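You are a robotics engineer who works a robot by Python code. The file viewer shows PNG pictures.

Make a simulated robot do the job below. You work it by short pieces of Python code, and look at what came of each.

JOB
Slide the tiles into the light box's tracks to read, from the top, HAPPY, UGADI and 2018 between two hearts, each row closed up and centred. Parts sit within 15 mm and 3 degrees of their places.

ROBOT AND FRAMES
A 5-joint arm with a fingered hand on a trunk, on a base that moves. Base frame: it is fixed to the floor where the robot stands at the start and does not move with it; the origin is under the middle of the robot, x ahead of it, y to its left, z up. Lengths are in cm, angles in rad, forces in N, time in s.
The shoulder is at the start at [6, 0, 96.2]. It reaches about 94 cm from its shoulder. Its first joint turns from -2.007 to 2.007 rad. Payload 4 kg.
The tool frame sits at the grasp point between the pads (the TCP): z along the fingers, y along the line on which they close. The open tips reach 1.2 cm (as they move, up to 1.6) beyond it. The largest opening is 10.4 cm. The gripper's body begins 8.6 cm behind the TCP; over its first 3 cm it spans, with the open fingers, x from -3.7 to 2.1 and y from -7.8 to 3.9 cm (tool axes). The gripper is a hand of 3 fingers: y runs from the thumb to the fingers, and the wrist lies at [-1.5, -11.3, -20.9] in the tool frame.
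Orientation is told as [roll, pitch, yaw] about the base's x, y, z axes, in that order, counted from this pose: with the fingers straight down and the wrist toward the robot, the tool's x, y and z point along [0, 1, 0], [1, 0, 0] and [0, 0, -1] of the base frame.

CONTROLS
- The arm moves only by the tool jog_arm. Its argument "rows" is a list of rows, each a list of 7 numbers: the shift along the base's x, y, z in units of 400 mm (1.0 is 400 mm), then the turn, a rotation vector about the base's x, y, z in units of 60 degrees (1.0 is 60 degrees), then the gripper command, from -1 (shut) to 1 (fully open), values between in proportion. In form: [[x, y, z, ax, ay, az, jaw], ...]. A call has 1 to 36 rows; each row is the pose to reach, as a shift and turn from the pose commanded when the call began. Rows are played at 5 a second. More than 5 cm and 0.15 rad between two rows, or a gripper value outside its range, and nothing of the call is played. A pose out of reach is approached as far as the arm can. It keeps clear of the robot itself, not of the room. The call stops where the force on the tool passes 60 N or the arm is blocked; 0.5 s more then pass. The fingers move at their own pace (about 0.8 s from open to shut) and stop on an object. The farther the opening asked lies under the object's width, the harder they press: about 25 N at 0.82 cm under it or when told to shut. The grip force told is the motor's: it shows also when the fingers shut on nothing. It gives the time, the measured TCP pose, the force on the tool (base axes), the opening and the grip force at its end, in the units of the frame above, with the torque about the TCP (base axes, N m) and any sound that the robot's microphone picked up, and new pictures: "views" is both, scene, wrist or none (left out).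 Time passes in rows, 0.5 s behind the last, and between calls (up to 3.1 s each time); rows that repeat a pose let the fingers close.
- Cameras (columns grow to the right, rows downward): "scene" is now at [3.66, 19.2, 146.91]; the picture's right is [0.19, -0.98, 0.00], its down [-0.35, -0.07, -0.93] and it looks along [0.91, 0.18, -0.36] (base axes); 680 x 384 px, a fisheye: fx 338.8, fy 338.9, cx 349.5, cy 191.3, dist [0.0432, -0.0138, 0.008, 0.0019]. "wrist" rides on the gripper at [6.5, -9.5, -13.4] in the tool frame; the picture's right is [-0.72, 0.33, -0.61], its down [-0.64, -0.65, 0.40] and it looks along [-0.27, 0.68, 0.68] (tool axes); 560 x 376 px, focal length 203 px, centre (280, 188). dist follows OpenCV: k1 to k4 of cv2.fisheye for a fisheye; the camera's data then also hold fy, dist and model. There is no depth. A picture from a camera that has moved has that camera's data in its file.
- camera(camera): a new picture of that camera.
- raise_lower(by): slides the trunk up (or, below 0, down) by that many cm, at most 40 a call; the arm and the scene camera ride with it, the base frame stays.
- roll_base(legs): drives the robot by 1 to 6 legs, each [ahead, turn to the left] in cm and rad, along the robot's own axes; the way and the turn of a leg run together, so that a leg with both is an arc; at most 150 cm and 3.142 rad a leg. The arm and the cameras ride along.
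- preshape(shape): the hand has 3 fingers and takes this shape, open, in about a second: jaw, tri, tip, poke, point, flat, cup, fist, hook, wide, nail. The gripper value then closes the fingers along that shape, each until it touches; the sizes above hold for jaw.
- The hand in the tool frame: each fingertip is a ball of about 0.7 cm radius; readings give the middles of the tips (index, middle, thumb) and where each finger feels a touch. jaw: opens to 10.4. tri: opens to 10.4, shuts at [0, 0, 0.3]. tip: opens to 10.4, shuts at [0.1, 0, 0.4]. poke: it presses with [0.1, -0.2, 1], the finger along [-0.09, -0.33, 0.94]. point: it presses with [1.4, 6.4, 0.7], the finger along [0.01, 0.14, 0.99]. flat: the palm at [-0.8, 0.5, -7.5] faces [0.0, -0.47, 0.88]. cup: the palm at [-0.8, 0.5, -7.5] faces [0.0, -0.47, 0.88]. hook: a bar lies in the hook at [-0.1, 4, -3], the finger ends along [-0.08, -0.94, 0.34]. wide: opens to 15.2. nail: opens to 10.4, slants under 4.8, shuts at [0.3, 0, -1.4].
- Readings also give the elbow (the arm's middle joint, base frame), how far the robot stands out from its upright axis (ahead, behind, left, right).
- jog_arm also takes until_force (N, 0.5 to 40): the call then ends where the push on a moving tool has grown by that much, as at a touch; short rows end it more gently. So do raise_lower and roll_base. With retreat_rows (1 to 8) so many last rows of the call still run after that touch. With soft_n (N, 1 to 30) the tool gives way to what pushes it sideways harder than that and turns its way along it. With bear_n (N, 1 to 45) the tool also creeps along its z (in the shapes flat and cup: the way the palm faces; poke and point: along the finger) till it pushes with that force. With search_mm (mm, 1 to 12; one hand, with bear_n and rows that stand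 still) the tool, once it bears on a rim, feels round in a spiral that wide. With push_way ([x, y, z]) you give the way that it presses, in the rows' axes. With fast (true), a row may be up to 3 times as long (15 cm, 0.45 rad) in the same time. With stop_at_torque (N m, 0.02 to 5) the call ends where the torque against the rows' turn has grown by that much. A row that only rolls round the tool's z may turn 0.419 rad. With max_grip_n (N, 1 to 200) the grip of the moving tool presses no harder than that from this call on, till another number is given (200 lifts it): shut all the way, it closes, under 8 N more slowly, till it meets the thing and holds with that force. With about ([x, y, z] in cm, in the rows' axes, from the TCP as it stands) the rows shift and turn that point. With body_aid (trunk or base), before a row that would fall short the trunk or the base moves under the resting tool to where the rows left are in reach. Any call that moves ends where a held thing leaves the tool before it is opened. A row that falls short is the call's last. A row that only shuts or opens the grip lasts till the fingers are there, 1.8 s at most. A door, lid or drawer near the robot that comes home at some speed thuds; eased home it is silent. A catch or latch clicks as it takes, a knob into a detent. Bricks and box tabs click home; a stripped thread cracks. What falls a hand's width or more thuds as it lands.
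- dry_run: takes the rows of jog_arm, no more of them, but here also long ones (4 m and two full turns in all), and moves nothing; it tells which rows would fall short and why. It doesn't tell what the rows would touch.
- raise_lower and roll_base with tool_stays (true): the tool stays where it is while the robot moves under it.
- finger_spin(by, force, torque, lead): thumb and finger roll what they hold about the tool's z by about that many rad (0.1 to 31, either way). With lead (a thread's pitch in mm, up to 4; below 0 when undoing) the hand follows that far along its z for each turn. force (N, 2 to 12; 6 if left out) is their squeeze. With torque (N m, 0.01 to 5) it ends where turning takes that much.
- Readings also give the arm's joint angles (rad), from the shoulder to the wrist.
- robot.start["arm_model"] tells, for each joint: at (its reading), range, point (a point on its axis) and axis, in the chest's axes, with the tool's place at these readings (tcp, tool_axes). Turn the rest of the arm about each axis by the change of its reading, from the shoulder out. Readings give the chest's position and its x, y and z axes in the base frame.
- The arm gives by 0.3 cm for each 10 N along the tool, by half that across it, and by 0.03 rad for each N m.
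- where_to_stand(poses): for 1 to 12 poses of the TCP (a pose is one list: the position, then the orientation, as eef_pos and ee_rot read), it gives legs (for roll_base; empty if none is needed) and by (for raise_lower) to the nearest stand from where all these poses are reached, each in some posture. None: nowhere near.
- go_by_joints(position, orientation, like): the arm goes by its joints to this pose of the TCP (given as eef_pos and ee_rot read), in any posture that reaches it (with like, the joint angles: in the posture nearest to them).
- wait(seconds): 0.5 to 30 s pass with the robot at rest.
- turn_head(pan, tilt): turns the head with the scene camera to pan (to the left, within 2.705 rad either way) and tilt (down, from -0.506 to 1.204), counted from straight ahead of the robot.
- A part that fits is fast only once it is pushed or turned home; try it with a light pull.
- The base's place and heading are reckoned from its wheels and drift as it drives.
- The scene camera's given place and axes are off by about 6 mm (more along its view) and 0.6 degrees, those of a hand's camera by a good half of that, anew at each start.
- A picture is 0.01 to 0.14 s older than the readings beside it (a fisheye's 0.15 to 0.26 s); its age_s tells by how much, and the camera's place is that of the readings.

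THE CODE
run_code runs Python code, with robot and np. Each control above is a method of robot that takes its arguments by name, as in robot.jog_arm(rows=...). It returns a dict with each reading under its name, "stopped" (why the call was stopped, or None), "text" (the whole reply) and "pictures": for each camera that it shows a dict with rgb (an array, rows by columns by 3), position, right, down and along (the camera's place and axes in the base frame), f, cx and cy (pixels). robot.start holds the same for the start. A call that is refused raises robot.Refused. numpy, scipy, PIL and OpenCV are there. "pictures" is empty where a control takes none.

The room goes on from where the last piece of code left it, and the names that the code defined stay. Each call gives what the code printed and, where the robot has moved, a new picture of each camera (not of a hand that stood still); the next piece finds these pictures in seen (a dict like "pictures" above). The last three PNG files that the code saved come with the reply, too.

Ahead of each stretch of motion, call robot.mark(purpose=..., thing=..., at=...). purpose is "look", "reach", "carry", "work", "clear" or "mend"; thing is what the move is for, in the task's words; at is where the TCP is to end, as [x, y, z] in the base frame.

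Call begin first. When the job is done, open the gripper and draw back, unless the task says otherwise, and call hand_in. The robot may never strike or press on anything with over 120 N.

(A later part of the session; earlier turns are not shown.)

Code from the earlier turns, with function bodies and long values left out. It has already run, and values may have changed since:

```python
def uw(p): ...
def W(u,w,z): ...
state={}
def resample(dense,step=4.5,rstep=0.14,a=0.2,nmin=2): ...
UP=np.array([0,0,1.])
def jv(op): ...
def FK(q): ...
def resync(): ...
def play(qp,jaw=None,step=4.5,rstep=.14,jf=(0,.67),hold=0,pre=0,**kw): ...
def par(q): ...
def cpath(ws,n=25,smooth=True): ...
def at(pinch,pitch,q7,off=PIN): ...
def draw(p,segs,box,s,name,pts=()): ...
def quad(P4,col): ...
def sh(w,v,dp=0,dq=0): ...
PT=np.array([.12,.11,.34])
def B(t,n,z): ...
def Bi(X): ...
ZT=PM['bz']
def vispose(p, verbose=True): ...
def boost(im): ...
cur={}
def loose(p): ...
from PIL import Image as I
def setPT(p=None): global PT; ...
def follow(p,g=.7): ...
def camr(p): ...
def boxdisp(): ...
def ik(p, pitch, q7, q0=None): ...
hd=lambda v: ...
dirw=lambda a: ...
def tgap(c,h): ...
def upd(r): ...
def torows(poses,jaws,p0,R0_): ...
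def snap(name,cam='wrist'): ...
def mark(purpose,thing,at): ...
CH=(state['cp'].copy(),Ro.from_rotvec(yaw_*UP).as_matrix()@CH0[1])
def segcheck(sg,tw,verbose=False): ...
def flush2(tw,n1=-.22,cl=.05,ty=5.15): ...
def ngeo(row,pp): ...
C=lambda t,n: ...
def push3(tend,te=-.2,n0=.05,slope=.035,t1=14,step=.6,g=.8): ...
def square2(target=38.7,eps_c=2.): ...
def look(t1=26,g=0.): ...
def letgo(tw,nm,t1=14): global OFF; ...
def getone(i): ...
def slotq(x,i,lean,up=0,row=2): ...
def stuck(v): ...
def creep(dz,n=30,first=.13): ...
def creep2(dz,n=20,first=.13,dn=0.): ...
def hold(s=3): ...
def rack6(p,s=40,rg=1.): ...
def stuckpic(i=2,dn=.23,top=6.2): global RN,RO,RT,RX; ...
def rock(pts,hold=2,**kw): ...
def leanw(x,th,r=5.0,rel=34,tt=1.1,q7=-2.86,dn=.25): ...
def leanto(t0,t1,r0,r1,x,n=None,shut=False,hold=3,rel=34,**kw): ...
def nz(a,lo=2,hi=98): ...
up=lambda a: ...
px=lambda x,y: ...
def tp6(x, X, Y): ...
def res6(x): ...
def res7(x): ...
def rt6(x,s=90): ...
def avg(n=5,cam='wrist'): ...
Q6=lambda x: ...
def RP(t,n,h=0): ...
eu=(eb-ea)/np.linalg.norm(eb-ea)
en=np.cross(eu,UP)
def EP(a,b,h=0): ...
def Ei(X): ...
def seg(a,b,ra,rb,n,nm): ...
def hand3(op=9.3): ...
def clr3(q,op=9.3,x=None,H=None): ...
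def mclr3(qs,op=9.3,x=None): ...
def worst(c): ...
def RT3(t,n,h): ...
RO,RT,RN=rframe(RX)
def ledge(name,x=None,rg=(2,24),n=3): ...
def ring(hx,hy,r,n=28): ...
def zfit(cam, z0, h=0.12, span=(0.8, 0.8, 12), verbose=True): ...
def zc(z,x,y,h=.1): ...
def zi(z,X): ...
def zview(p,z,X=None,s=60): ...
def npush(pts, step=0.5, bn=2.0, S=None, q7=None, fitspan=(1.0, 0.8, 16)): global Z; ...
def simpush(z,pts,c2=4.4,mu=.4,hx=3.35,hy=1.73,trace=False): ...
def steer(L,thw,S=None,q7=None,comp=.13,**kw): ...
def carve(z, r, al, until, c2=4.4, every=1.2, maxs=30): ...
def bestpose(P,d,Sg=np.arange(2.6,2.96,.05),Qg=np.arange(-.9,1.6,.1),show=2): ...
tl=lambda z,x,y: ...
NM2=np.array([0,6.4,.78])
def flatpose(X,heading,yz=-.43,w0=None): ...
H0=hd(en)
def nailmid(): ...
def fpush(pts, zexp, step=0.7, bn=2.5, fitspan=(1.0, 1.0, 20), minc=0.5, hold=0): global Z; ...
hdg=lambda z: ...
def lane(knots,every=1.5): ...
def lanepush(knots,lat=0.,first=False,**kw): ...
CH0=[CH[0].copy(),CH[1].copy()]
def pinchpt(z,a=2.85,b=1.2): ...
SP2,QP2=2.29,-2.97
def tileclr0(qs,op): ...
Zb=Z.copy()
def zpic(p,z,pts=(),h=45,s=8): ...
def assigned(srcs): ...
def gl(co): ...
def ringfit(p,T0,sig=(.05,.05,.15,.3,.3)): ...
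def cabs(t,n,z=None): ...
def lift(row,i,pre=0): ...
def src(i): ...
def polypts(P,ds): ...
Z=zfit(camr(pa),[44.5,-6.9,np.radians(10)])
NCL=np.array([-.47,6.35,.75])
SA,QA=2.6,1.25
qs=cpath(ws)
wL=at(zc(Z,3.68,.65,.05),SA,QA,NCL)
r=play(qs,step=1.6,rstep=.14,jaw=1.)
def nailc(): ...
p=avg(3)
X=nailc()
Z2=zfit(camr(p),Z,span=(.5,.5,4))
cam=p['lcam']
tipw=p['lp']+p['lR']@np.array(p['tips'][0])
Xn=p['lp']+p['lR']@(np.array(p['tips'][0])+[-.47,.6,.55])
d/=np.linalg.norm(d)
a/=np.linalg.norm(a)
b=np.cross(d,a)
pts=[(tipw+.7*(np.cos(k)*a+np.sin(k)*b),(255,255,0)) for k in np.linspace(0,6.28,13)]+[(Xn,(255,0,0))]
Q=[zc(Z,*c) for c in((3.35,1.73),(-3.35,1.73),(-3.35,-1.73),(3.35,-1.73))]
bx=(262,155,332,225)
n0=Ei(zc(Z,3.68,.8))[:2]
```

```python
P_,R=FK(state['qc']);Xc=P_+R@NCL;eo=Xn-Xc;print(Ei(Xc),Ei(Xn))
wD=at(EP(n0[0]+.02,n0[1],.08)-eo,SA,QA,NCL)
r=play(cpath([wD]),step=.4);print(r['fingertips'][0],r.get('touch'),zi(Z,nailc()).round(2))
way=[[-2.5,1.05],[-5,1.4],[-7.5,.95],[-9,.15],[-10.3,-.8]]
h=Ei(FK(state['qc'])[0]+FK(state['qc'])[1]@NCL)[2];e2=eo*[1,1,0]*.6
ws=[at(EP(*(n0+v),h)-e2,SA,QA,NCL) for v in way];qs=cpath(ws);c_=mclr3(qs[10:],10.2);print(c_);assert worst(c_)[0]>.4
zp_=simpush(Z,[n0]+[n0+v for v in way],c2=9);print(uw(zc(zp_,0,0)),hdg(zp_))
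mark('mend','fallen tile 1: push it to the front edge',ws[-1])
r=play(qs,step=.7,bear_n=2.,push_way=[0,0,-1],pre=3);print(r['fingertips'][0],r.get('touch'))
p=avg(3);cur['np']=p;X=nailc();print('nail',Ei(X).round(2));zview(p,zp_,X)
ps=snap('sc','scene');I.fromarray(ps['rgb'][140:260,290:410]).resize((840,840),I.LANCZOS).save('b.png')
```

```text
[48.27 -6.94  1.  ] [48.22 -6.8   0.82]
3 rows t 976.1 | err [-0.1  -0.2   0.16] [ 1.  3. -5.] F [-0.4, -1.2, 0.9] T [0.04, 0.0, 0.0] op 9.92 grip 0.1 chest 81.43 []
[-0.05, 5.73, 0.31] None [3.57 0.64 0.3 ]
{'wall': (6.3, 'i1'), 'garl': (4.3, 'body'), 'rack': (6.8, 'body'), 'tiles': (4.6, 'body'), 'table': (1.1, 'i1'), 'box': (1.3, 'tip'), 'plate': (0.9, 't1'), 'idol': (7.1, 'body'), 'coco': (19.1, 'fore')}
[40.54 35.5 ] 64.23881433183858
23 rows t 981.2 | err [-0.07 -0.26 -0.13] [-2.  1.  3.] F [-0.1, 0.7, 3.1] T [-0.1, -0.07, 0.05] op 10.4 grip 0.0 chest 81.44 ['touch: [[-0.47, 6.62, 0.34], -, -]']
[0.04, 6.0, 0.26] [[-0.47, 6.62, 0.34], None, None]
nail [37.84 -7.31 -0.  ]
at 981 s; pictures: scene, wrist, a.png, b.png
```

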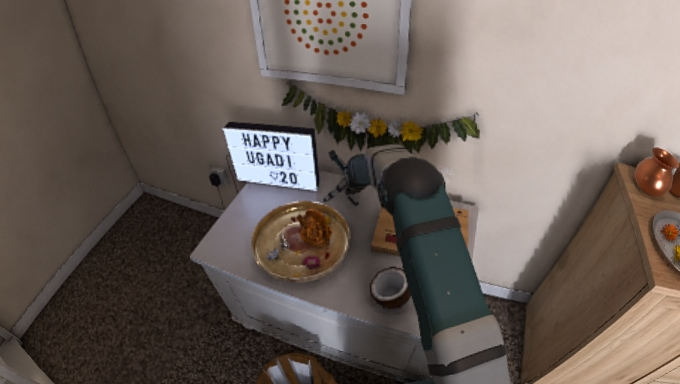

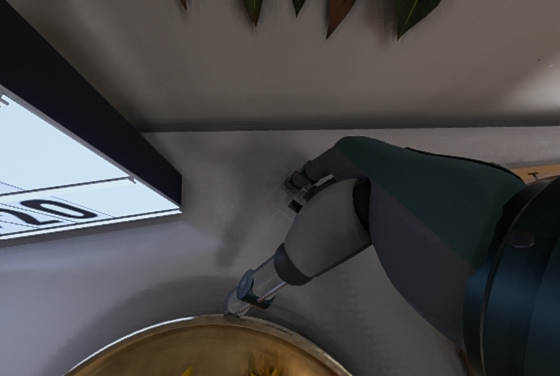

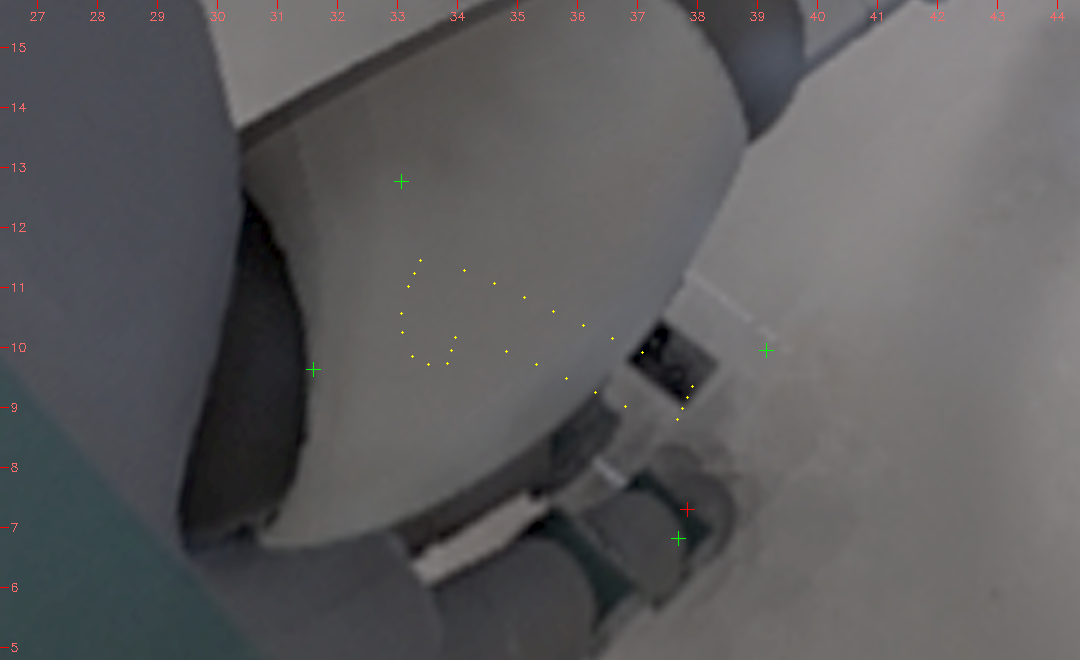

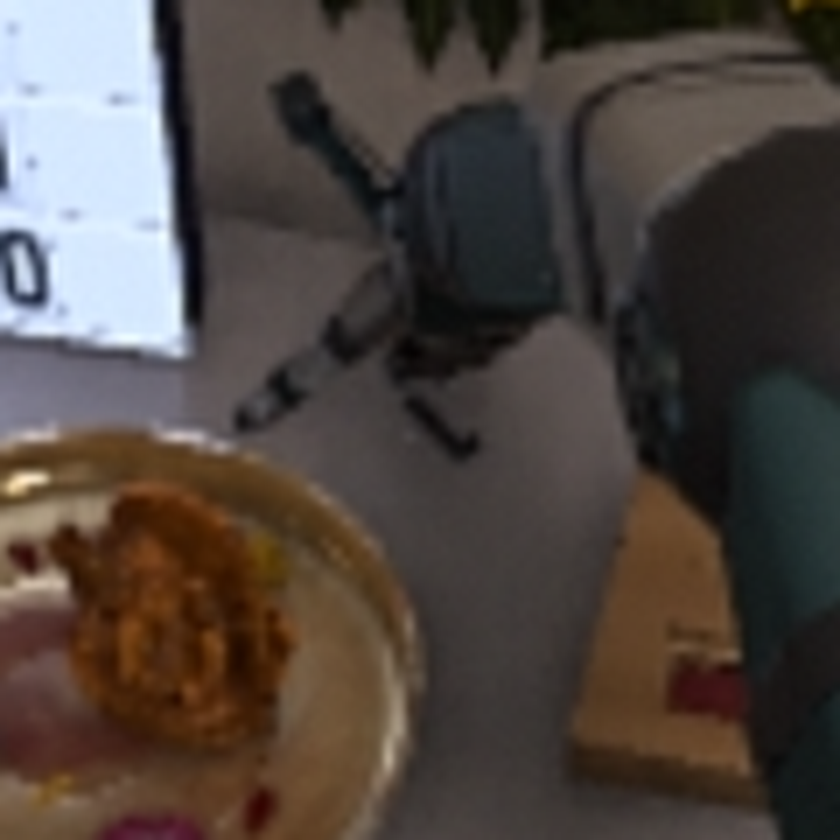

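```python
Z=np.array([35.85,-10.65,np.radians(-38)]);zview(p,Z,X);print(uw(zc(Z,0,0)),hdg(Z))
wL=flatpose(zc(Z,4.35,0.,.35),hdg(Z),-.38);resync();w=par(state['qc']);print(wL,ik(wL[:3],*wL[3:]))
ws=[sh(w,.8*UP+.25*eu+.2*en),at(zc(Z,4.3,.9,1.5),2.7,.5,NM2),flatpose(zc(Z,4.4,.2,1.),hdg(Z)-10,-.36),wL]
qs=cpath(ws);c_=mclr3(qs,10.2);print(c_,min(q[2] for q in qs))
KN=[(32,38),(28,26),(23,15),(18,5),(13,2),(8,12),(4,24),(.3,38),(-2,42)]
for P,h,z,c in lane(KN,2.5):
    ww=flatpose(EP(*P,.3),h);q,e=ik(ww[:3],*ww[3:]);print(c.round(1),round(h),tgap(c,h).round(1),ww[3:].round(2),q[2].round(2),worst({k:v for k,v in clr3(q,10.2).items() if k!='table'}))
```

```text
[41.03 34.65] 51.12749770902828
[131.42   2.42  54.29   2.87  -0.35] (array([-0.11,  1.4 ,  0.44,  1.04, -0.35]), np.float64(0.00921696138189518))
{'wall': (6.6, 'body'), 'garl': (2.7, 'body'), 'rack': (5.0, 't1'), 'tiles': (4.4, 'body'), 'table': (1.0, 'i1'), 'box': (6.7, 'body'), 'plate': (0.5, 't1'), 'idol': (7.0, 't1'), 'coco': (19.1, 'fore')} 0.43617649110620876
[38.9 33.2] 44 [5.2 7.  9. ] [ 2.93 -0.25] 0.65 (3.9, 'rack', 't1')
[37.  31.6] 37 [3.8 6.7 9. ] [ 2.94 -0.13] 0.9 (3.2, 'rack', 't1')
[35.4 29.7] 31 [2.6 6.3 9. ] [ 2.94 -0.04] 1.09 (2.7, 'rack', 't1')
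[33.9 27.6] 25 [1.7 6.  9. ] [2.94 0.05] 1.26 (2.5, 'rack', 't1')
[32.7 25.4] 20 [0.9 5.7 9. ] [2.94 0.14] 1.4 (1.7, 'rack', 'm1')
[31.7 23.1] 15 [0.4 5.6 9. ] [2.94 0.22] 1.54 (1.3, 'rack', 'm1')
[30.9 20.7] 11 [0.1 5.5 9. ] [2.93 0.31] 1.66 (0.4, 'rack', 'tip')
[30.3 18.3] 6 [0.  5.5 9. ] [2.92 0.41] 1.78 (-0.3, 'rack', 'tip')
[30.  15.8] 4 [1.1 5.4 7.8] [2.92 0.46] 1.88 (-0.5, 'rack', 'i1')
[29.8 13.3] 2 [3.7 5.4 6.1] [2.92 0.51] 1.97 (-0.7, 'rack', 'i1')
[29.8 10.8] 6 [6.  5.2 4.6] [2.92 0.47] 2.04 (1.3, 'rack', 'i2')
[29.7  8.3] 11 [8.4 5.5 3.3] [2.92 0.41] 2.1 (1.9, 'coco', 't2')
[29.4  5.8] 18 [9.  6.1 2.3] [2.93 0.31] 2.16 (1.3, 'coco', 'm2')
[28.9  3.3] 26 [9.  7.  1.7] [2.94 0.2 ] 2.23 (1.2, 'coco', 'm2')
[28.   0.9] 35 [9.  8.4 1.5] [2.94 0.07] 2.3 (1.5, 'coco', 'm2')
[26. -2.] 42 [9.  9.  2.3] [ 2.94 -0.03] 2.41 (1.6, 'coco', 'm1')
at 981 s; pictures: a.png
```

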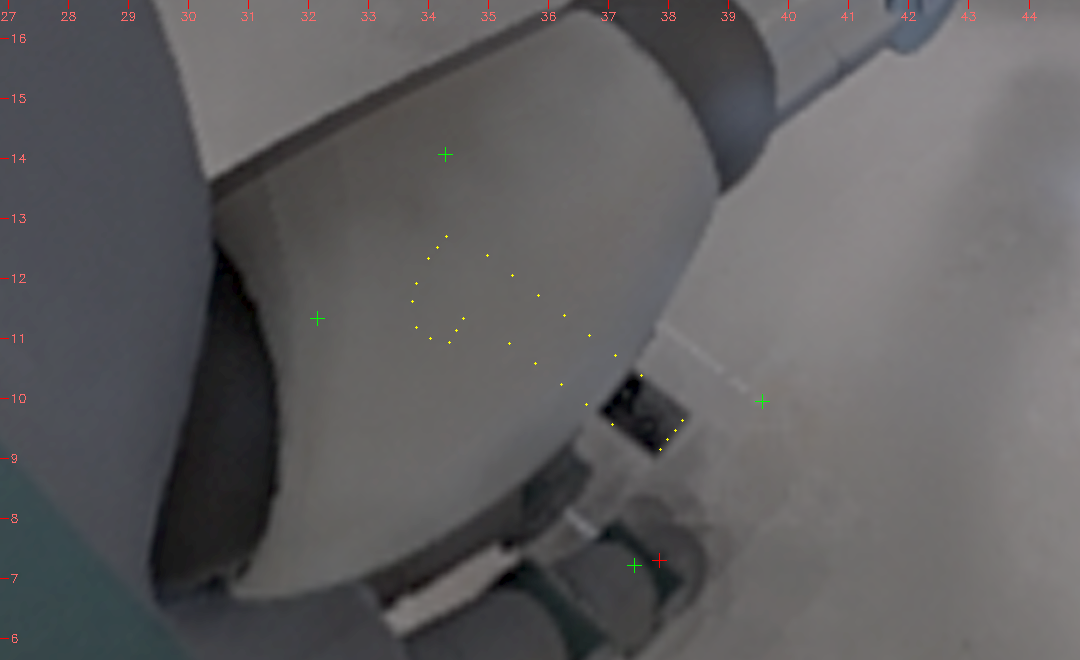

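```python
ws=[sh(w,1.2*UP+.25*eu+.2*en),at(zc(Z,4.2,1.1,2.3),2.72,.5,NM2),flatpose(zc(Z,4.4,.25,1.2),hdg(Z)-10,-.37),wL]
qs=cpath(ws);c_=mclr3(qs,10.2);print(c_,min(q[2] for q in qs));assert worst(c_)[0]>.8
r=play(qs,step=1.6);print(r['fingertips'][0],r.get('touch'))
p=avg(3);cur['np']=p;Z=zfit(camr(p),Z);zview(p,Z,nailmid());print('nail',zi(Z,nailmid()),uw(zc(Z,0,0)),hdg(Z))
KN=[(32,34),(28,18),(23,9),(18,4),(13,2),(8,10),(4,22),(.3,36),(-2,42)]
for P,h,z,c in lane(KN,2.5):
    ww=flatpose(EP(*P,.3),h);q,e=ik(ww[:3],*ww[3:]);print(c.round(1),round(h),tgap(c,h).round(1),ww[3:].round(2),q[2].round(2),worst({k:v for k,v in clr3(q,10.2).items() if k!='table'}))
```

```text
{'wall': (6.4, 'body'), 'garl': (2.3, 'body'), 'rack': (5.0, 't1'), 'tiles': (4.4, 'body'), 'table': (1.0, 'i1'), 'box': (6.7, 'body'), 'plate': (0.9, 't1'), 'idol': (7.2, 'body'), 'coco': (19.1, 'fore')} 0.43617649110620527
16 rows t 984.9 | err [ 0.    0.13 -0.05] [ 2.  3. -2.] F [-0.2, -0.2, 0.6] T [0.0, -0.04, 0.01] op 10.37 grip 0.0 chest 81.43 ['touch: [[0.43, 6.59, 0.71], -, -]']
[0.04, 5.87, 0.21] [[0.43, 6.59, 0.71], None, None]
0 at a 35.89 b -10.73 theta -37.4 score 0.59
nail [ 4.46 -0.02  0.26] [41.07 34.57] 51.77735664106143
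[38.9 33.2] 43 [5.3 7.1 9. ] [ 2.94 -0.22] 0.65 (3.9, 'garl', 'body')
[37.  31.6] 32 [4.  6.9 9. ] [ 2.94 -0.06] 0.91 (3.4, 'rack', 't1')
[35.4 29.6] 24 [3.  6.6 9. ] [2.94 0.07] 1.11 (3.0, 'rack', 't1')
[34.2 27.4] 17 [2.4 6.2 9. ] [2.94 0.2 ] 1.28 (2.4, 'rack', 'm1')
[33.3 25. ] 13 [2.  5.5 9. ] [2.93 0.28] 1.43 (1.8, 'rack', 'm1')
[32.7 22.6] 9 [1.8 4.9 9. ] [2.93 0.36] 1.56 (1.4, 'rack', 'm1')
[32.2 20.1] 6 [1.7 4.4 9. ] [2.92 0.42] 1.67 (1.3, 'rack', 'm1')
[31.9 17.6] 4 [1.7 4.  9. ] [2.92 0.47] 1.78 (1.2, 'rack', 'm1')
[31.7 15.2] 3 [2.5 3.7 8.6] [2.92 0.51] 1.87 (1.1, 'rack', 'i1')
[31.6 12.7] 2 [4.6 3.7 7.1] [2.91 0.54] 1.96 (1.2, 'rack', 'i1')
[31.6 10.2] 6 [6.9 3.6 5.9] [2.92 0.5 ] 2.03 (2.5, 'plate', 'i2')
[31.4  7.6] 11 [9.  4.  4.9] [2.92 0.45] 2.09 (2.2, 'plate', 'i2')
[31.2  5.1] 18 [9.  4.7 4.1] [2.93 0.35] 2.15 (2.1, 'plate', 'i2')
[30.6  2.7] 27 [9.  5.7 3.5] [2.94 0.24] 2.21 (2.6, 'plate', 'i2')
[29.7  0.3] 36 [9.  7.2 3.3] [2.94 0.11] 2.28 (3.3, 'coco', 'm2')
[28.3 -2. ] 42 [9.  9.  3.5] [2.94 0.02] 2.36 (3.4, 'coco', 'm1')
at 985 s; pictures: scene, wrist, a.png
```

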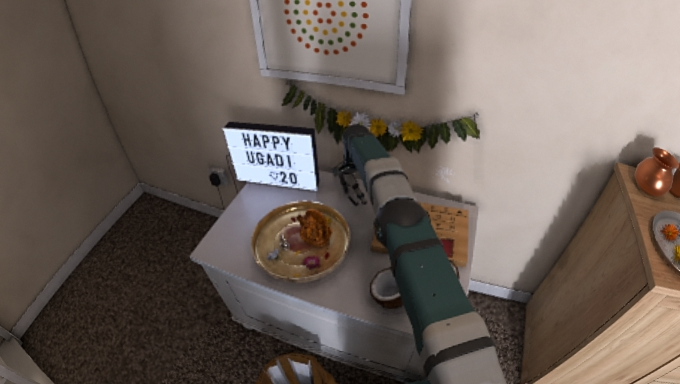

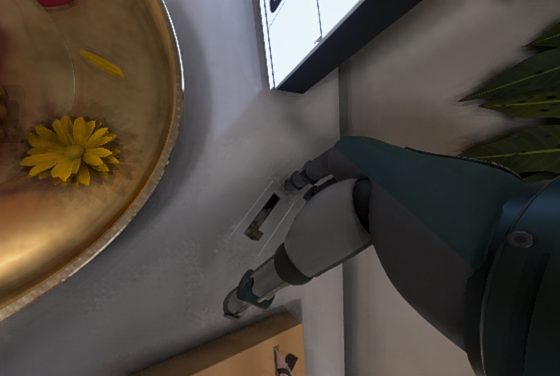

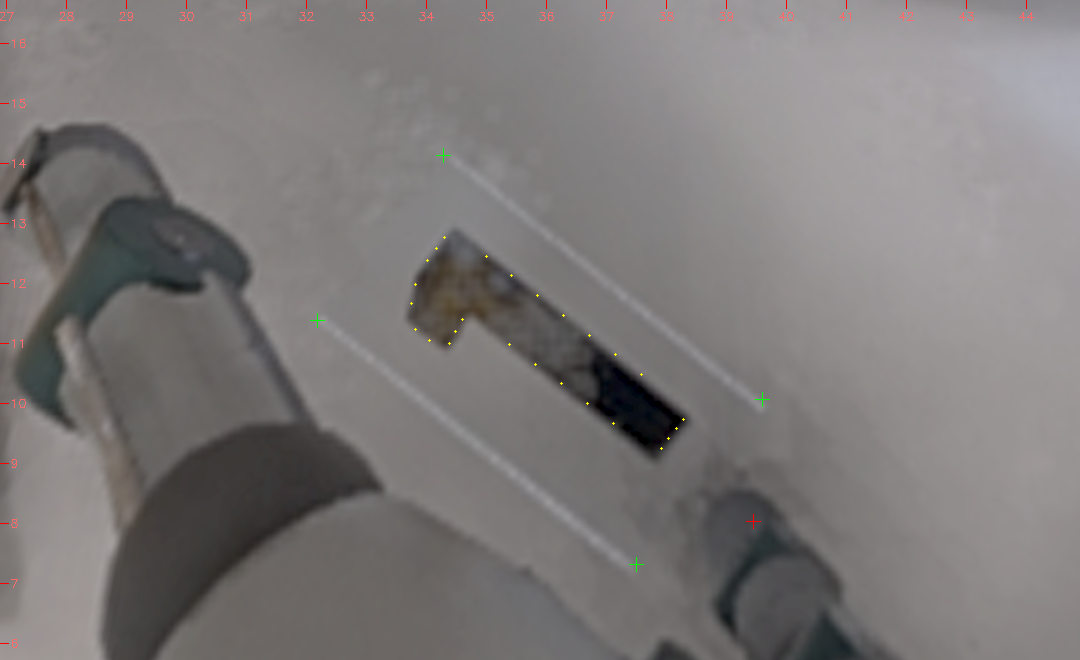

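```python
mark('mend','fallen tile 1: push it to the front edge',W(30,-2,ZT+4))
r=lanepush([(32,34),(28,19)],lat=.25,first=True,step=.75,bn=2.0,hold=2,fitspan=(1.3,1.3,24))
print('heading',hdg(Z),'gaps',tgap(uw(zc(Z,0,0)),hdg(Z)))
```

```text
Traceback (most recent call last):
  File "code508", line 2, in <module>
    r=lanepush([(32,34),(28,19)],lat=.25,first=True,step=.75,bn=2.0,hold=2,fitspan=(1.3,1.3,24))
  File "code433", line 5, in lanepush
    return fpush(pts,L[-1][2],**kw)
  File "code429", line 8, in fpush
    qs=cpath(ws);c_=mclr3(qs,10.);print(c_,'elbow',min(q[2] for q in qs).round(2),max(q[2] for q in qs).round(2));assert worst({k:v for k,v in c_.items() if k!='table'})[0]>minc
  File "code34", line 50, in cpath
    assert e<0.08,('unreachable',e)
           ^^^^^^
AssertionError: ('unreachable', np.float64(0.6428732805452337))
at 985 s; pictures: none, as the robot has not moved
```

```python
L=lane([(32,34),(28,19)],1.3);lat=.25
pts=[tl(Z,3.85,lat)+(hdg(Z),-.385)]+[(*Ei(zc(z,3.75,lat))[:2],h,max(-.43,-.395-.012*k)) for k,(P,h,z,c) in enumerate(L)]
r=fpush(pts,L[-1][2],step=.75,bn=2.0,hold=2,fitspan=(1.3,1.3,24))
print('heading',hdg(Z),'gaps',tgap(uw(zc(Z,0,0)),hdg(Z)))
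```

```text
{'wall': (7.0, 'body'), 'garl': (3.4, 'body'), 'rack': (2.5, 'm1'), 'tiles': (2.8, 'm1'), 'table': (1.1, 'i1'), 'box': (6.6, 'body'), 'plate': (5.3, 't1'), 'idol': (7.4, 'cam'), 'coco': (12.9, 't1')} elbow 0.43 1.24
19 rows t 989.2 | err [ 0.02 -0.04 -0.15] [ 3.  3. -6.] F [-0.4, -0.3, 0.2] T [-0.01, -0.03, 0.02] op 10.25 grip 0.1 chest 81.43 ['touch: [[0.09, 6.14, 0.83], -, -]']
[-0.01, 5.71, 0.31] [[0.09, 6.14, 0.83], None, None]
expected [ 29.17 -17.23] -70
0 at a 29.37 b -17.52 theta -69.8 score 0.60
uw [34.7 27.7] nail [ 30.03 -13.64   0.12] in tile [3.88 0.72 0.12]
heading 19.31749650363802 gaps [2.7  5.92 9.  ]
at 989 s; pictures: scene, wrist, a.png
```

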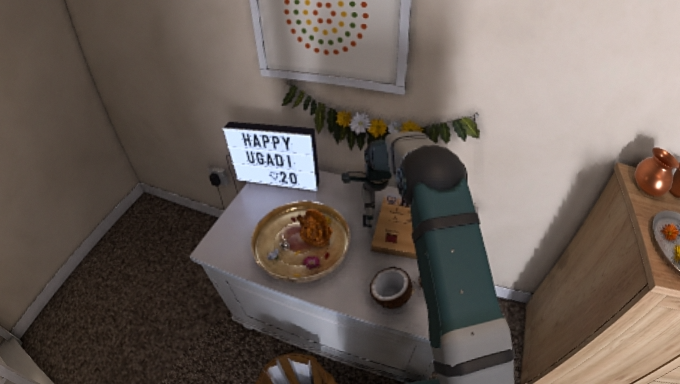

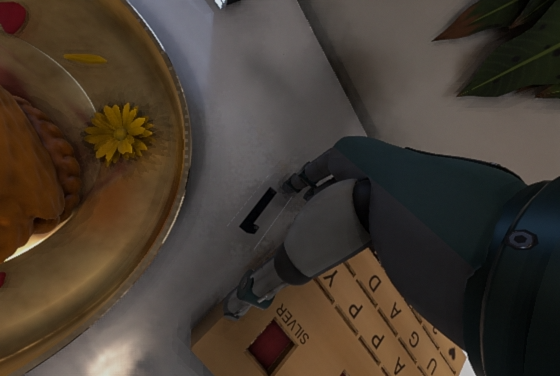

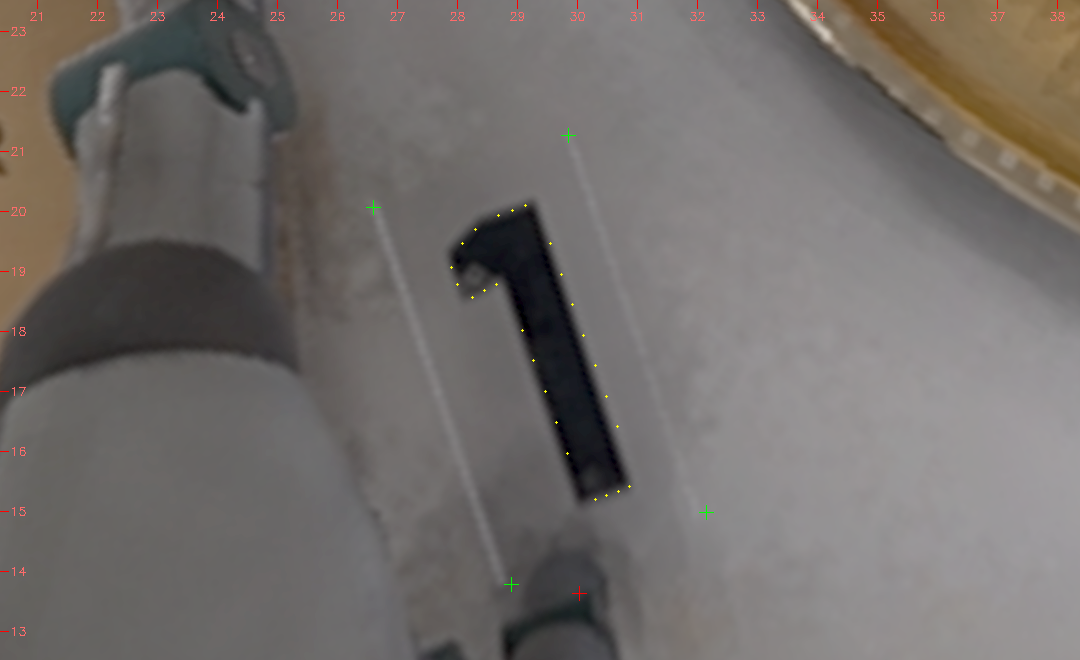

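```python
L=lane([(23,10),(18,5)],1.4);lat=.1
for P,h,z,c in L[::2]+L[-1:]:print(c.round(1),round(h),tgap(c,h).round(1))
pts=[tl(Z,4.08,.55)+(hdg(Z),),tl(Z,4.0,lat)+(hdg(Z),)]+[(*Ei(zc(z,3.8,lat))[:2],h) for k,(P,h,z,c) in enumerate(L)]
r=fpush(pts,L[-1][2],step=.8,bn=2.2,fitspan=(1.3,1.3,24))
print('heading',hdg(Z),'gaps',tgap(uw(zc(Z,0,0)),hdg(Z)))
```

```text
[34.1 26.4] 17 [2.4 5.6 9. ]
[33.1 23.7] 12 [2. 5. 9.]
[32.5 21. ] 8 [1.8 4.4 9. ]
[32. 18.] 5 [1.7 3.9 9. ]
[32. 18.] 5 [1.7 3.9 9. ]
{'wall': (11.6, 'body'), 'garl': (7.6, 'body'), 'rack': (1.3, 'm1'), 'tiles': (2.8, 'm1'), 'table': (1.1, 'i1'), 'box': (16.3, 'body'), 'plate': (4.0, 't1'), 'idol': (7.1, 't2'), 'coco': (5.2, 't1')} elbow 1.23 1.76
18 rows t 993.6 | err [ 0.05  0.05 -0.26] [ 1. -0. -6.] F [0.1, -0.7, 1.8] T [-0.08, -0.12, -0.02] op 10.0 grip 0.0 chest 81.43 ['touch: [[0.16, 6.12, 0.75], -, -]']
[0.07, 5.58, 0.3] [[0.16, 6.12, 0.75], None, None]
expected [ 26.55 -27.21] -84
0 at a 26.85 b -27.23 theta -84.1 score 0.60
uw [32.3 17.9] nail [ 26.99 -23.6    0.12] in tile [3.62 0.24 0.12]
heading 5.001284648779483 gaps [2.03 3.59 9.  ]
at 994 s; pictures: scene, wrist, a.png
```

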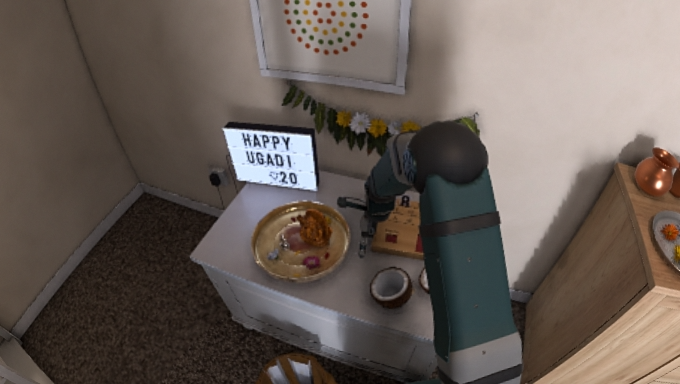

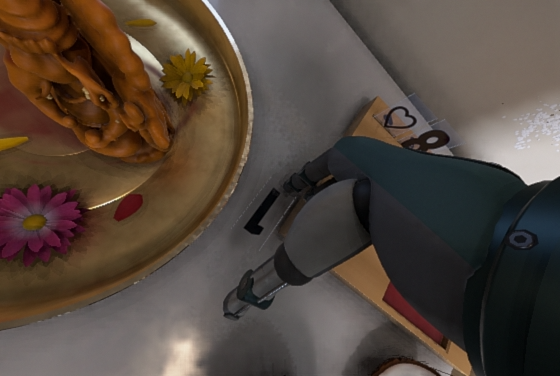

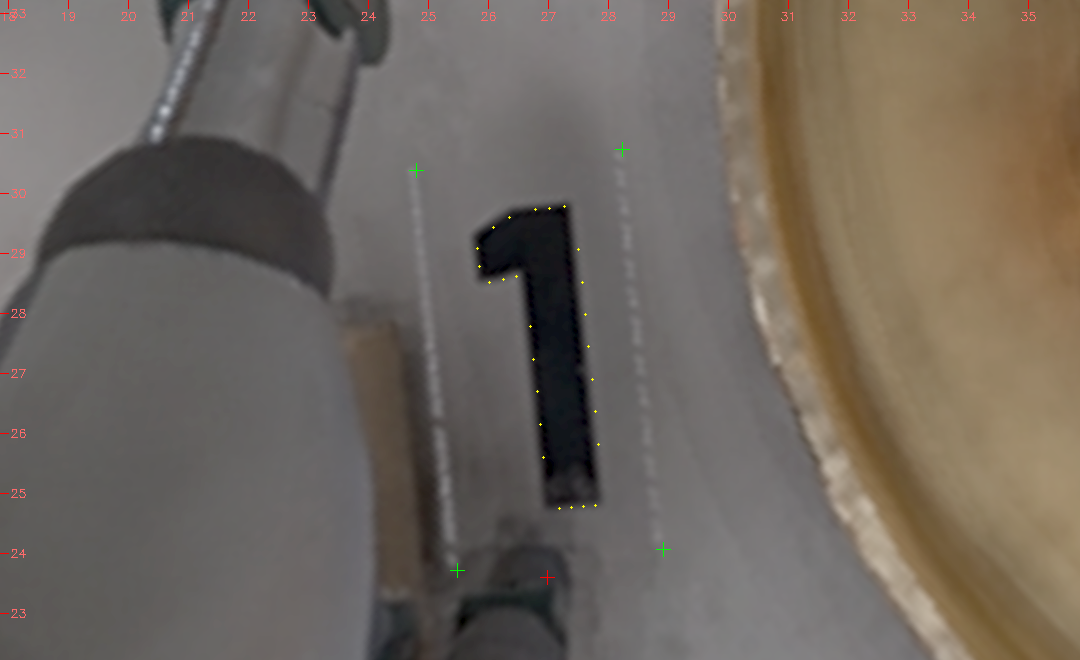

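```python
print(dirw(5),np.cross(UP,dirw(5)))
def tgap(c,h):
    V=np.array([np.sin(np.radians(h)),np.cos(np.radians(h))]);N_=np.array([V[1],-V[0]]);o=[9,9,9]
    for a in (-1.73,1.73):
        for b in np.linspace(-3.35,3.35,9):
            u_,w_=np.array(c)+a*N_+b*V;d=W(u_,w_,ZT)-RO
            o=np.minimum(o,[np.linalg.norm(np.maximum(np.abs([d@RT-13.45,d@RN-10])-[13.45,10],0)),np.hypot(u_-49.5,w_-12.8)-14.1,np.hypot(u_-20.5,w_-6)-5.5])
    return o
L=lane([(14,3),(11,6),(8,12)],1.4);lat=-.05
for P,h,z,c in L[::2]+L[-1:]:
    ww=flatpose(zc(z,3.8,lat,.2),h);print(c.round(1),round(h),tgap(c,h).round(1),worst({k:v for k,v in clr3(ik(ww[:3],*ww[3:])[0],10.2).items() if k!='table'}))
def reseat(lat,dh=0):
    resync();w=par(state['qc'])
    r=play(cpath([sh(w,.45*UP),flatpose(zc(Z,4.35,lat,.38),hdg(Z)+dh)]),step=.5);print(r['fingertips'][0],r.get('touch'),zi(Z,nailmid()).round(2))
reseat(lat)
pts=[tl(Z,3.95,lat)+(hdg(Z),)]+[(*Ei(zc(z,3.8,lat))[:2],h) for k,(P,h,z,c) in enumerate(L)]
r=fpush(pts,L[-1][2],step=.8,bn=2.,hold=2,fitspan=(1.3,1.3,24))
print('heading',hdg(Z),'gaps',tgap(uw(zc(Z,0,0)),hdg(Z)))
```

```text
[ 0.1  -0.01  0.  ] [ 0.01  0.1  -0.  ]
[32.1 16.5] 4 [0.6 1.8 6.6] (1.2, 'rack', 'm1')
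[31.9 13.8] 3 [0.5 1.8 5. ] (1.3, 'rack', 'm1')
[31.8 11. ] 6 [2.9 1.6 3.9] (2.3, 'plate', 'i2')
[31.7  8. ] 12 [5.7 1.5 3.3] (1.8, 'plate', 'i2')
[31.7  8. ] 12 [5.7 1.5 3.3] (1.8, 'plate', 'i2')
3 rows t 994.6 | err [0.04 0.03 0.  ] [-1.  2.  3.] F [-1.1, -0.1, -0.3] T [0.04, 0.01, -0.01] op 10.4 grip 0.1 chest 81.43 []
[-0.01, 5.77, 0.25] None [ 4.33 -0.1   0.37]
{'wall': (21.6, 'body'), 'garl': (17.3, 'body'), 'rack': (1.3, 'm1'), 'tiles': (9.6, 'body'), 'table': (1.2, 'i1'), 'box': (23.3, 'body'), 'plate': (1.8, 'i2'), 'idol': (6.9, 'body'), 'coco': (3.5, 't1')} elbow 1.73 2.07
19 rows t 998.9 | err [ 0.04  0.03 -0.28] [ 0. -2. -0.] F [-0.5, -0.1, 1.5] T [-0.02, -0.05, 0.01] op 10.06 grip 0.1 chest 81.43 ['touch: [[0.41, 6.22, 0.85], -, -]']
[0.05, 5.6, 0.24] [[0.41, 6.22, 0.85], None, None]
expected [ 26.08 -37.17] -77
0 at a 26.18 b -37.56 theta -79.3 score 0.60
uw [31.8  7.6] nail [ 27.01 -33.63   0.18] in tile [ 4.01 -0.08  0.18]
heading 9.82912750104523 gaps [6.11 1.51 3.6 ]
at 999 s; pictures: scene, wrist, a.png
```

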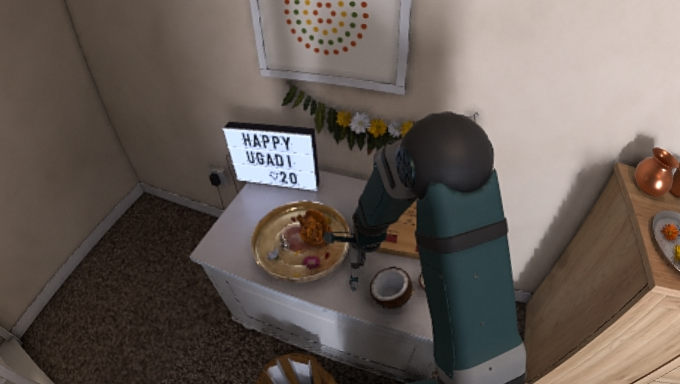

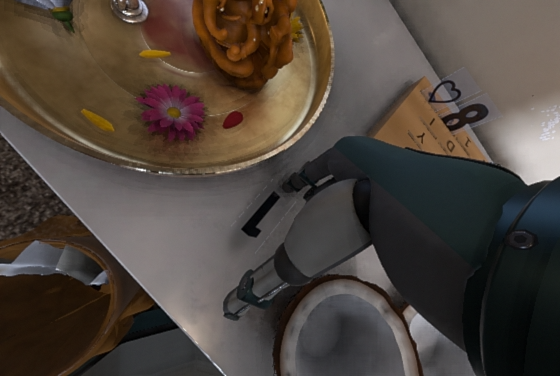

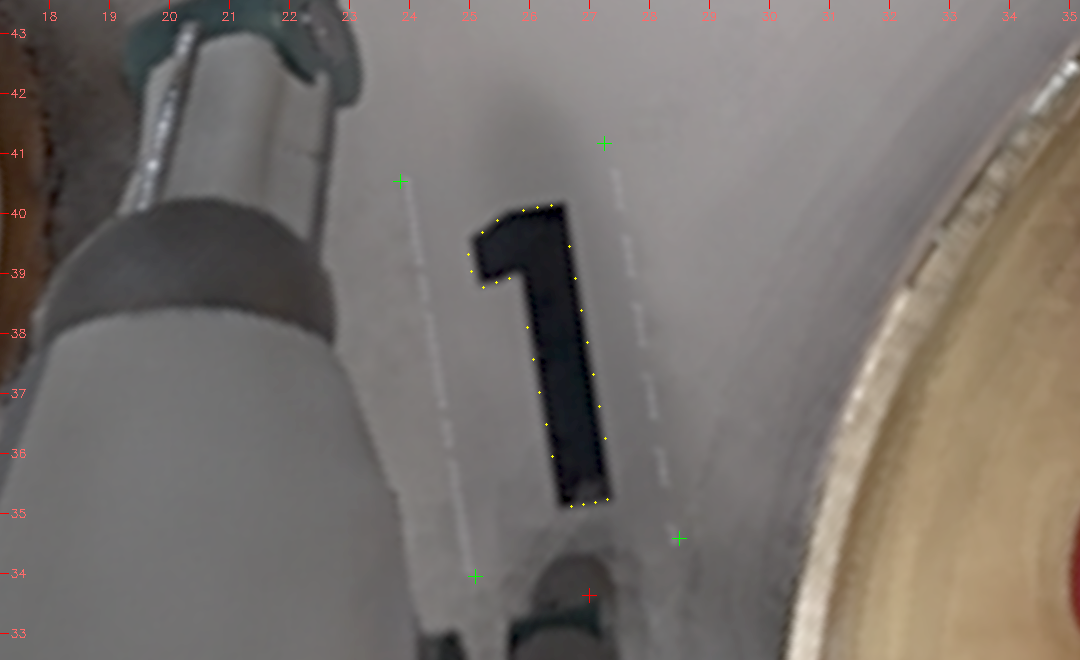

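```python
print('0 was pinched at',Zb,uw(zc(Zb,0,0)),hdg(Zb))
L=lane([(4,23),(.6,36)],1.3);lat=-.25
for P,h,z,c in L[::2]+L[-1:]:
    ww=flatpose(zc(z,3.8,lat,.2),h);print(c.round(1),round(h),tgap(c,h).round(1),worst({k:v for k,v in clr3(ik(ww[:3],*ww[3:])[0],10.2).items() if k!='table'}))
pts=[(*Ei(zc(z,3.85,lat))[:2],h) for k,(P,h,z,c) in enumerate(L)]
r=fpush(pts,L[-1][2],step=.75,bn=2.,fitspan=(1.3,1.3,24))
print('heading',hdg(Z),'gaps',tgap(uw(zc(Z,0,0)),hdg(Z)))
zpic(cur['np'],Z,h=70,s=5)
```

```text
0 was pinched at [ 22.06 -47.68  -0.84] [27.81 -2.58] 41.21386385427308
[31.7  6.3] 14 [7.4 1.6 3.6] (1.4, 'plate', 'i2')
[31.3  3.7] 24 [9.  2.6 3.6] (1.6, 'plate', 'i2')
[30.3  0.6] 36 [9.  4.9 3.9] (3.1, 'plate', 'i2')
[30.3  0.6] 36 [9.  4.9 3.9] (3.1, 'plate', 'i2')
{'wall': (31.7, 'body'), 'garl': (27.4, 'body'), 'rack': (4.8, 'i2'), 'tiles': (19.2, 'body'), 'table': (1.1, 'i1'), 'box': (29.7, 'body'), 'plate': (1.4, 'i2'), 'idol': (6.3, 'body'), 'coco': (3.5, 't2')} elbow 2.07 2.25
13 rows t 1002.0 | err [-0.07 -0.06 -0.24] [-1. -8. -2.] F [-0.6, -0.1, 5.4] T [-0.04, -0.27, -0.03] op 10.4 grip 0.1 chest 81.44 ['touch: [[0.29, 6.51, 0.72], -, -]']
[0.04, 5.75, 0.22] [[0.29, 6.51, 0.72], None, None]
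expected [ 24.58 -44.54] -53
0 at a 24.24 b -44.29 theta -56.3 score 0.58
uw [29.9  0.8] nail [ 26.97 -41.53   0.17] in tile [ 3.81 -0.75  0.17]
heading 32.825571198262054 gaps [9.   5.06 3.49]
at 1002 s; pictures: scene, wrist, a.png
```

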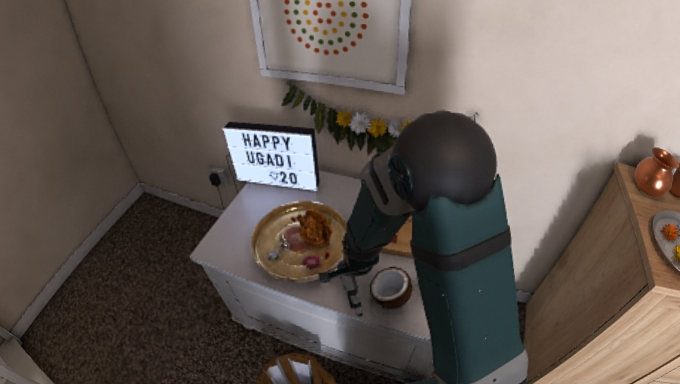

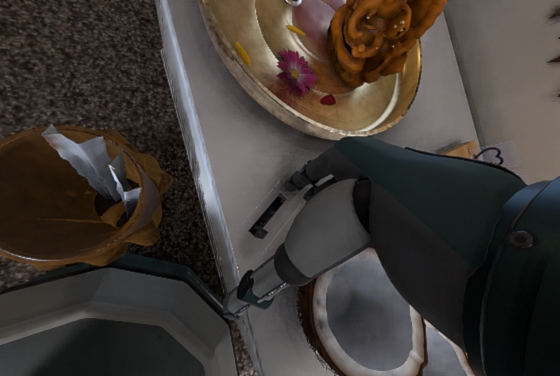

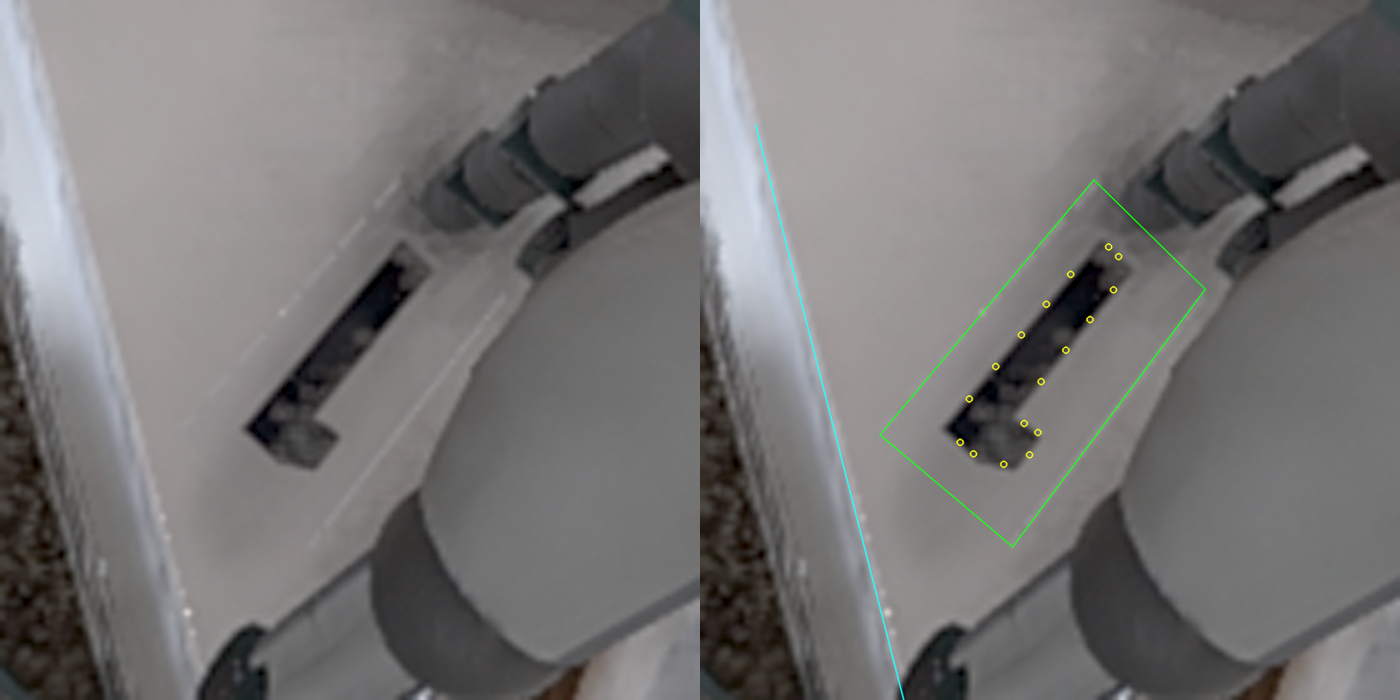

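```python
n0=Ei(nailmid())[:2];best=None
for hh in np.arange(25,50,1.):
    d=-np.array([np.sin(np.radians(hh-H0)),np.cos(np.radians(hh-H0))])
    for Ls in np.arange(3,5,.1):
        z=simpush(Z,[n0,n0+Ls*d],c2=10,hx=3.81,mu=.3);c=abs(z[1]+47.55)+abs(hdg(z)-41)*.1
        if best is None or c<best[0]:best=(c,hh,Ls,z,n0+Ls*d)
print(best,hdg(best[3]))
e_=best[4];r=fpush([(*(n0+e_)/2,37),(*e_,40)],best[3],step=.45,bn=1.8,fitspan=(1.,1.,16))
print('heading',hdg(Z));zpic(cur['np'],Z,h=70,s=5)
```

```text
(np.float64(0.003604492230235934), np.float64(36.0), np.float64(4.600000000000001), array([ 21.11, -47.55,  -0.84]), array([ 24.21, -45.21])) 41.02955830859049
{'wall': (39.2, 'body'), 'garl': (34.8, 'body'), 'rack': (12.7, 'body'), 'tiles': (26.5, 'body'), 'table': (1.1, 'i1'), 'box': (35.6, 'body'), 'plate': (3.1, 'i2'), 'idol': (8.7, 'body'), 'coco': (3.1, 'm1')} elbow 2.25 2.4
13 rows t 1005.1 | err [-0.02 -0.03 -0.18] [-1. -0.  2.] F [-2.2, 0.3, 2.3] T [-0.04, -0.16, 0.02] op 10.29 grip 0.0 chest 81.44 ['touch: [[0.38, 6.45, 0.72], -, -]']
[0.2, 5.64, 0.22] [[0.38, 6.45, 0.72], None, None]
expected [ 21.11 -47.55] -48
0 at a 21.37 b -47.83 theta -50.5 score 0.58
uw [27.1 -2.7] nail [ 24.29 -45.41   0.24] in tile [ 3.72 -0.71  0.24]
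heading 38.62685816370018
at 1005 s; pictures: scene, wrist, a.png
```

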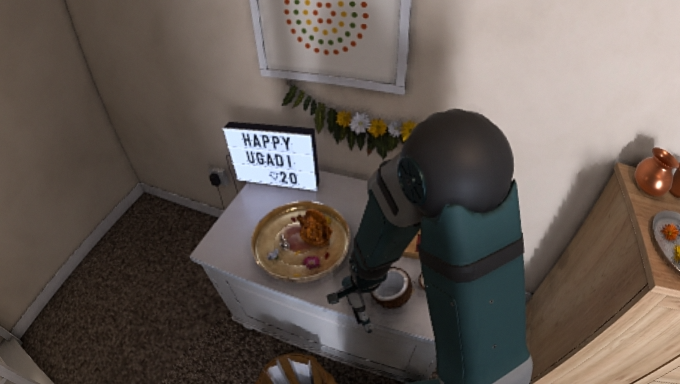

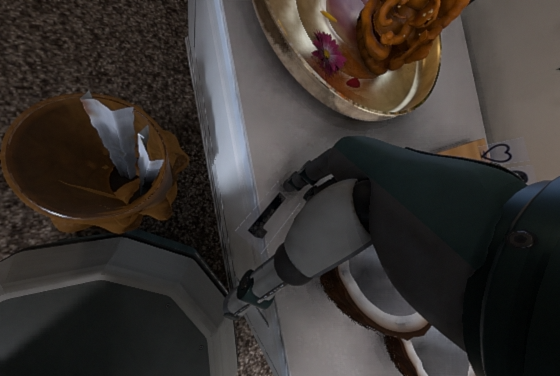

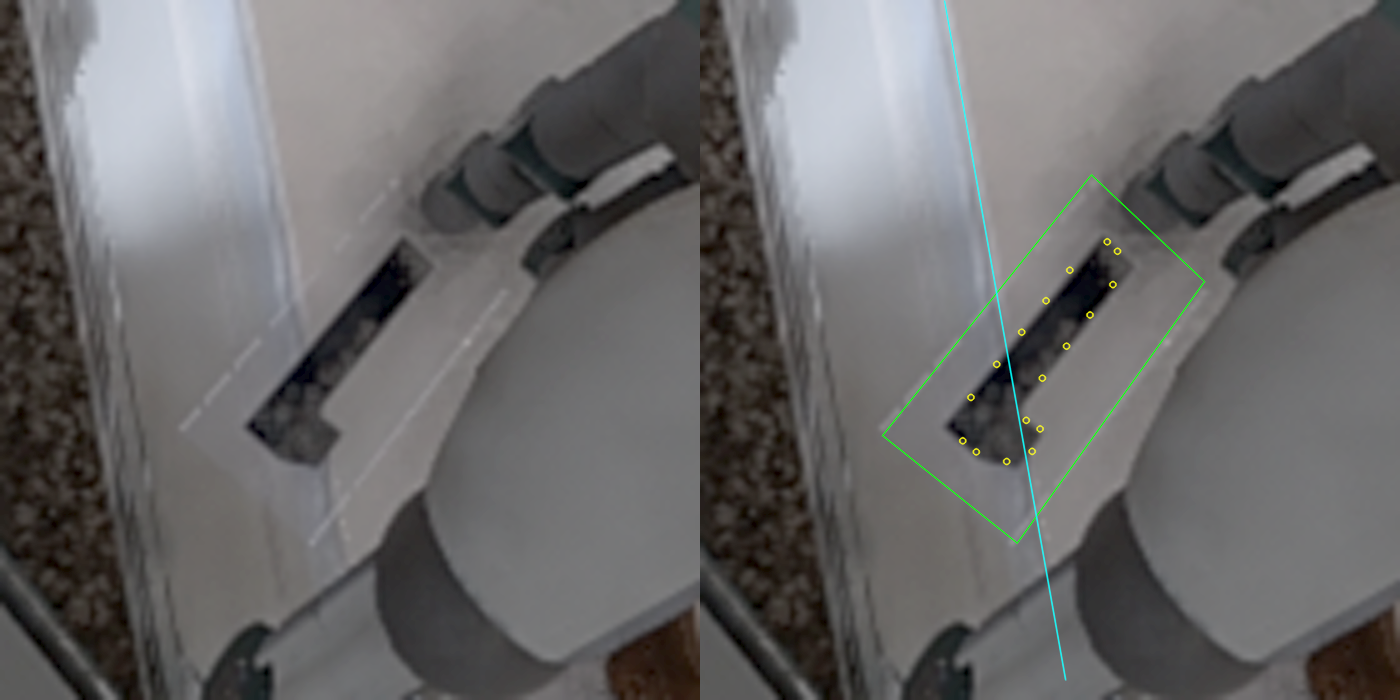

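```python
setPT();AP,BP=3.0,1.25
Xp=pinchpt(Z,AP,BP);print(uw(Xp),Ei(Xp),CH0[0],CH[0])
mark('mend','tile 1',Xp)
r=upd(robot.raise_lower(by=13));print(r['chest position'],r['stopped']);CH[0][2]=CH0[0][2]+state['cp'][2]-81.25;resync();print(CH[0],state['q']-state['qc'])
wG=at(Xp,SP2,QP2,PT);Rg=FK(ik(wG[:3],SP2,QP2)[0])[1];wP_=sh(wG,-4.*Rg[:,2]);print(hd(Rg[:,2]),Rg[2])
ws=[np.r_[W(31.,-2,ZT+11),2.75,-.9],np.r_[W(31.5,-7,ZT+5.5),2.45,-2.0],np.r_[W(26.9,-8.4,ZT+2.),2.3,-2.75],wP_]
qs=cpath(ws);print(np.array(qs).min(0).round(2),np.array(qs).max(0).round(2));print(mclr3(qs[:40],10.),mclr3(qs[30:],3.5),tileclr0(qs,3.5),tileclr0(qs[:40],10))
poses,fr=resample([FK(q) for q in qs],4.5,.145);print(len(poses))
print(robot.dry_run(rows=torows(poses,[jv(3)]*len(poses),*FK(state['qc'])))['text'][:400])
p=snap('x');Z2=zfit(camr(p),Z,span=(.6,.6,8))
```

```text
[26.81 -5.18] [ 21.02 -50.26   0.15] [55.55 19.73 81.25] [55.55 19.73 81.44]
[55.83, 19.97, 94.41] None
[55.55 19.73 94.41] [ 0.  0.  0. -0. -0.]
45.36361917813642 [-0.13 -0.99 -0.08]
[-0.63  0.43  2.32 -1.73 -2.97] [-0.31  1.59  2.52  0.11  0.05]
{'wall': (42.9, 'body'), 'garl': (38.4, 'body'), 'rack': (19.2, 'tip'), 'tiles': (33.8, 'i1'), 'table': (6.5, 'i1'), 'box': (37.9, 'body'), 'plate': (6.8, 'tip'), 'idol': (12.9, 'i1'), 'coco': (4.9, 't1')} {'wall': (48.2, 't1'), 'garl': (44.0, 't1'), 'rack': (19.9, 't1'), 'tiles': (35.3, 't1'), 'table': (4.6, 't1'), 'box': (42.6, 'm1'), 'plate': (8.9, 'tip'), 'idol': (15.5, 'm1'), 'coco': (6.3, 't1')} (np.float64(1.6), 'tip') (np.float64(8.5), 'tip')
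29
would fall short: row 28 (row 28: the arm can't take that pose from this posture; short by 0.7 cm and 6.231 rad; another posture of the arm reaches the last pose; with body_aid the robot looks for a place from which the rows are in reach)
fingertips at the last pose, as now bent (base frame): [[89.9, 21.0, 45.6], [85.4, 20.8, 52.3], [90.9, 19.5, 57.2]]
0 at a 21.25 b -47.87 theta -53.6 score 0.57
at 1007 s; pictures: scene, wrist
```

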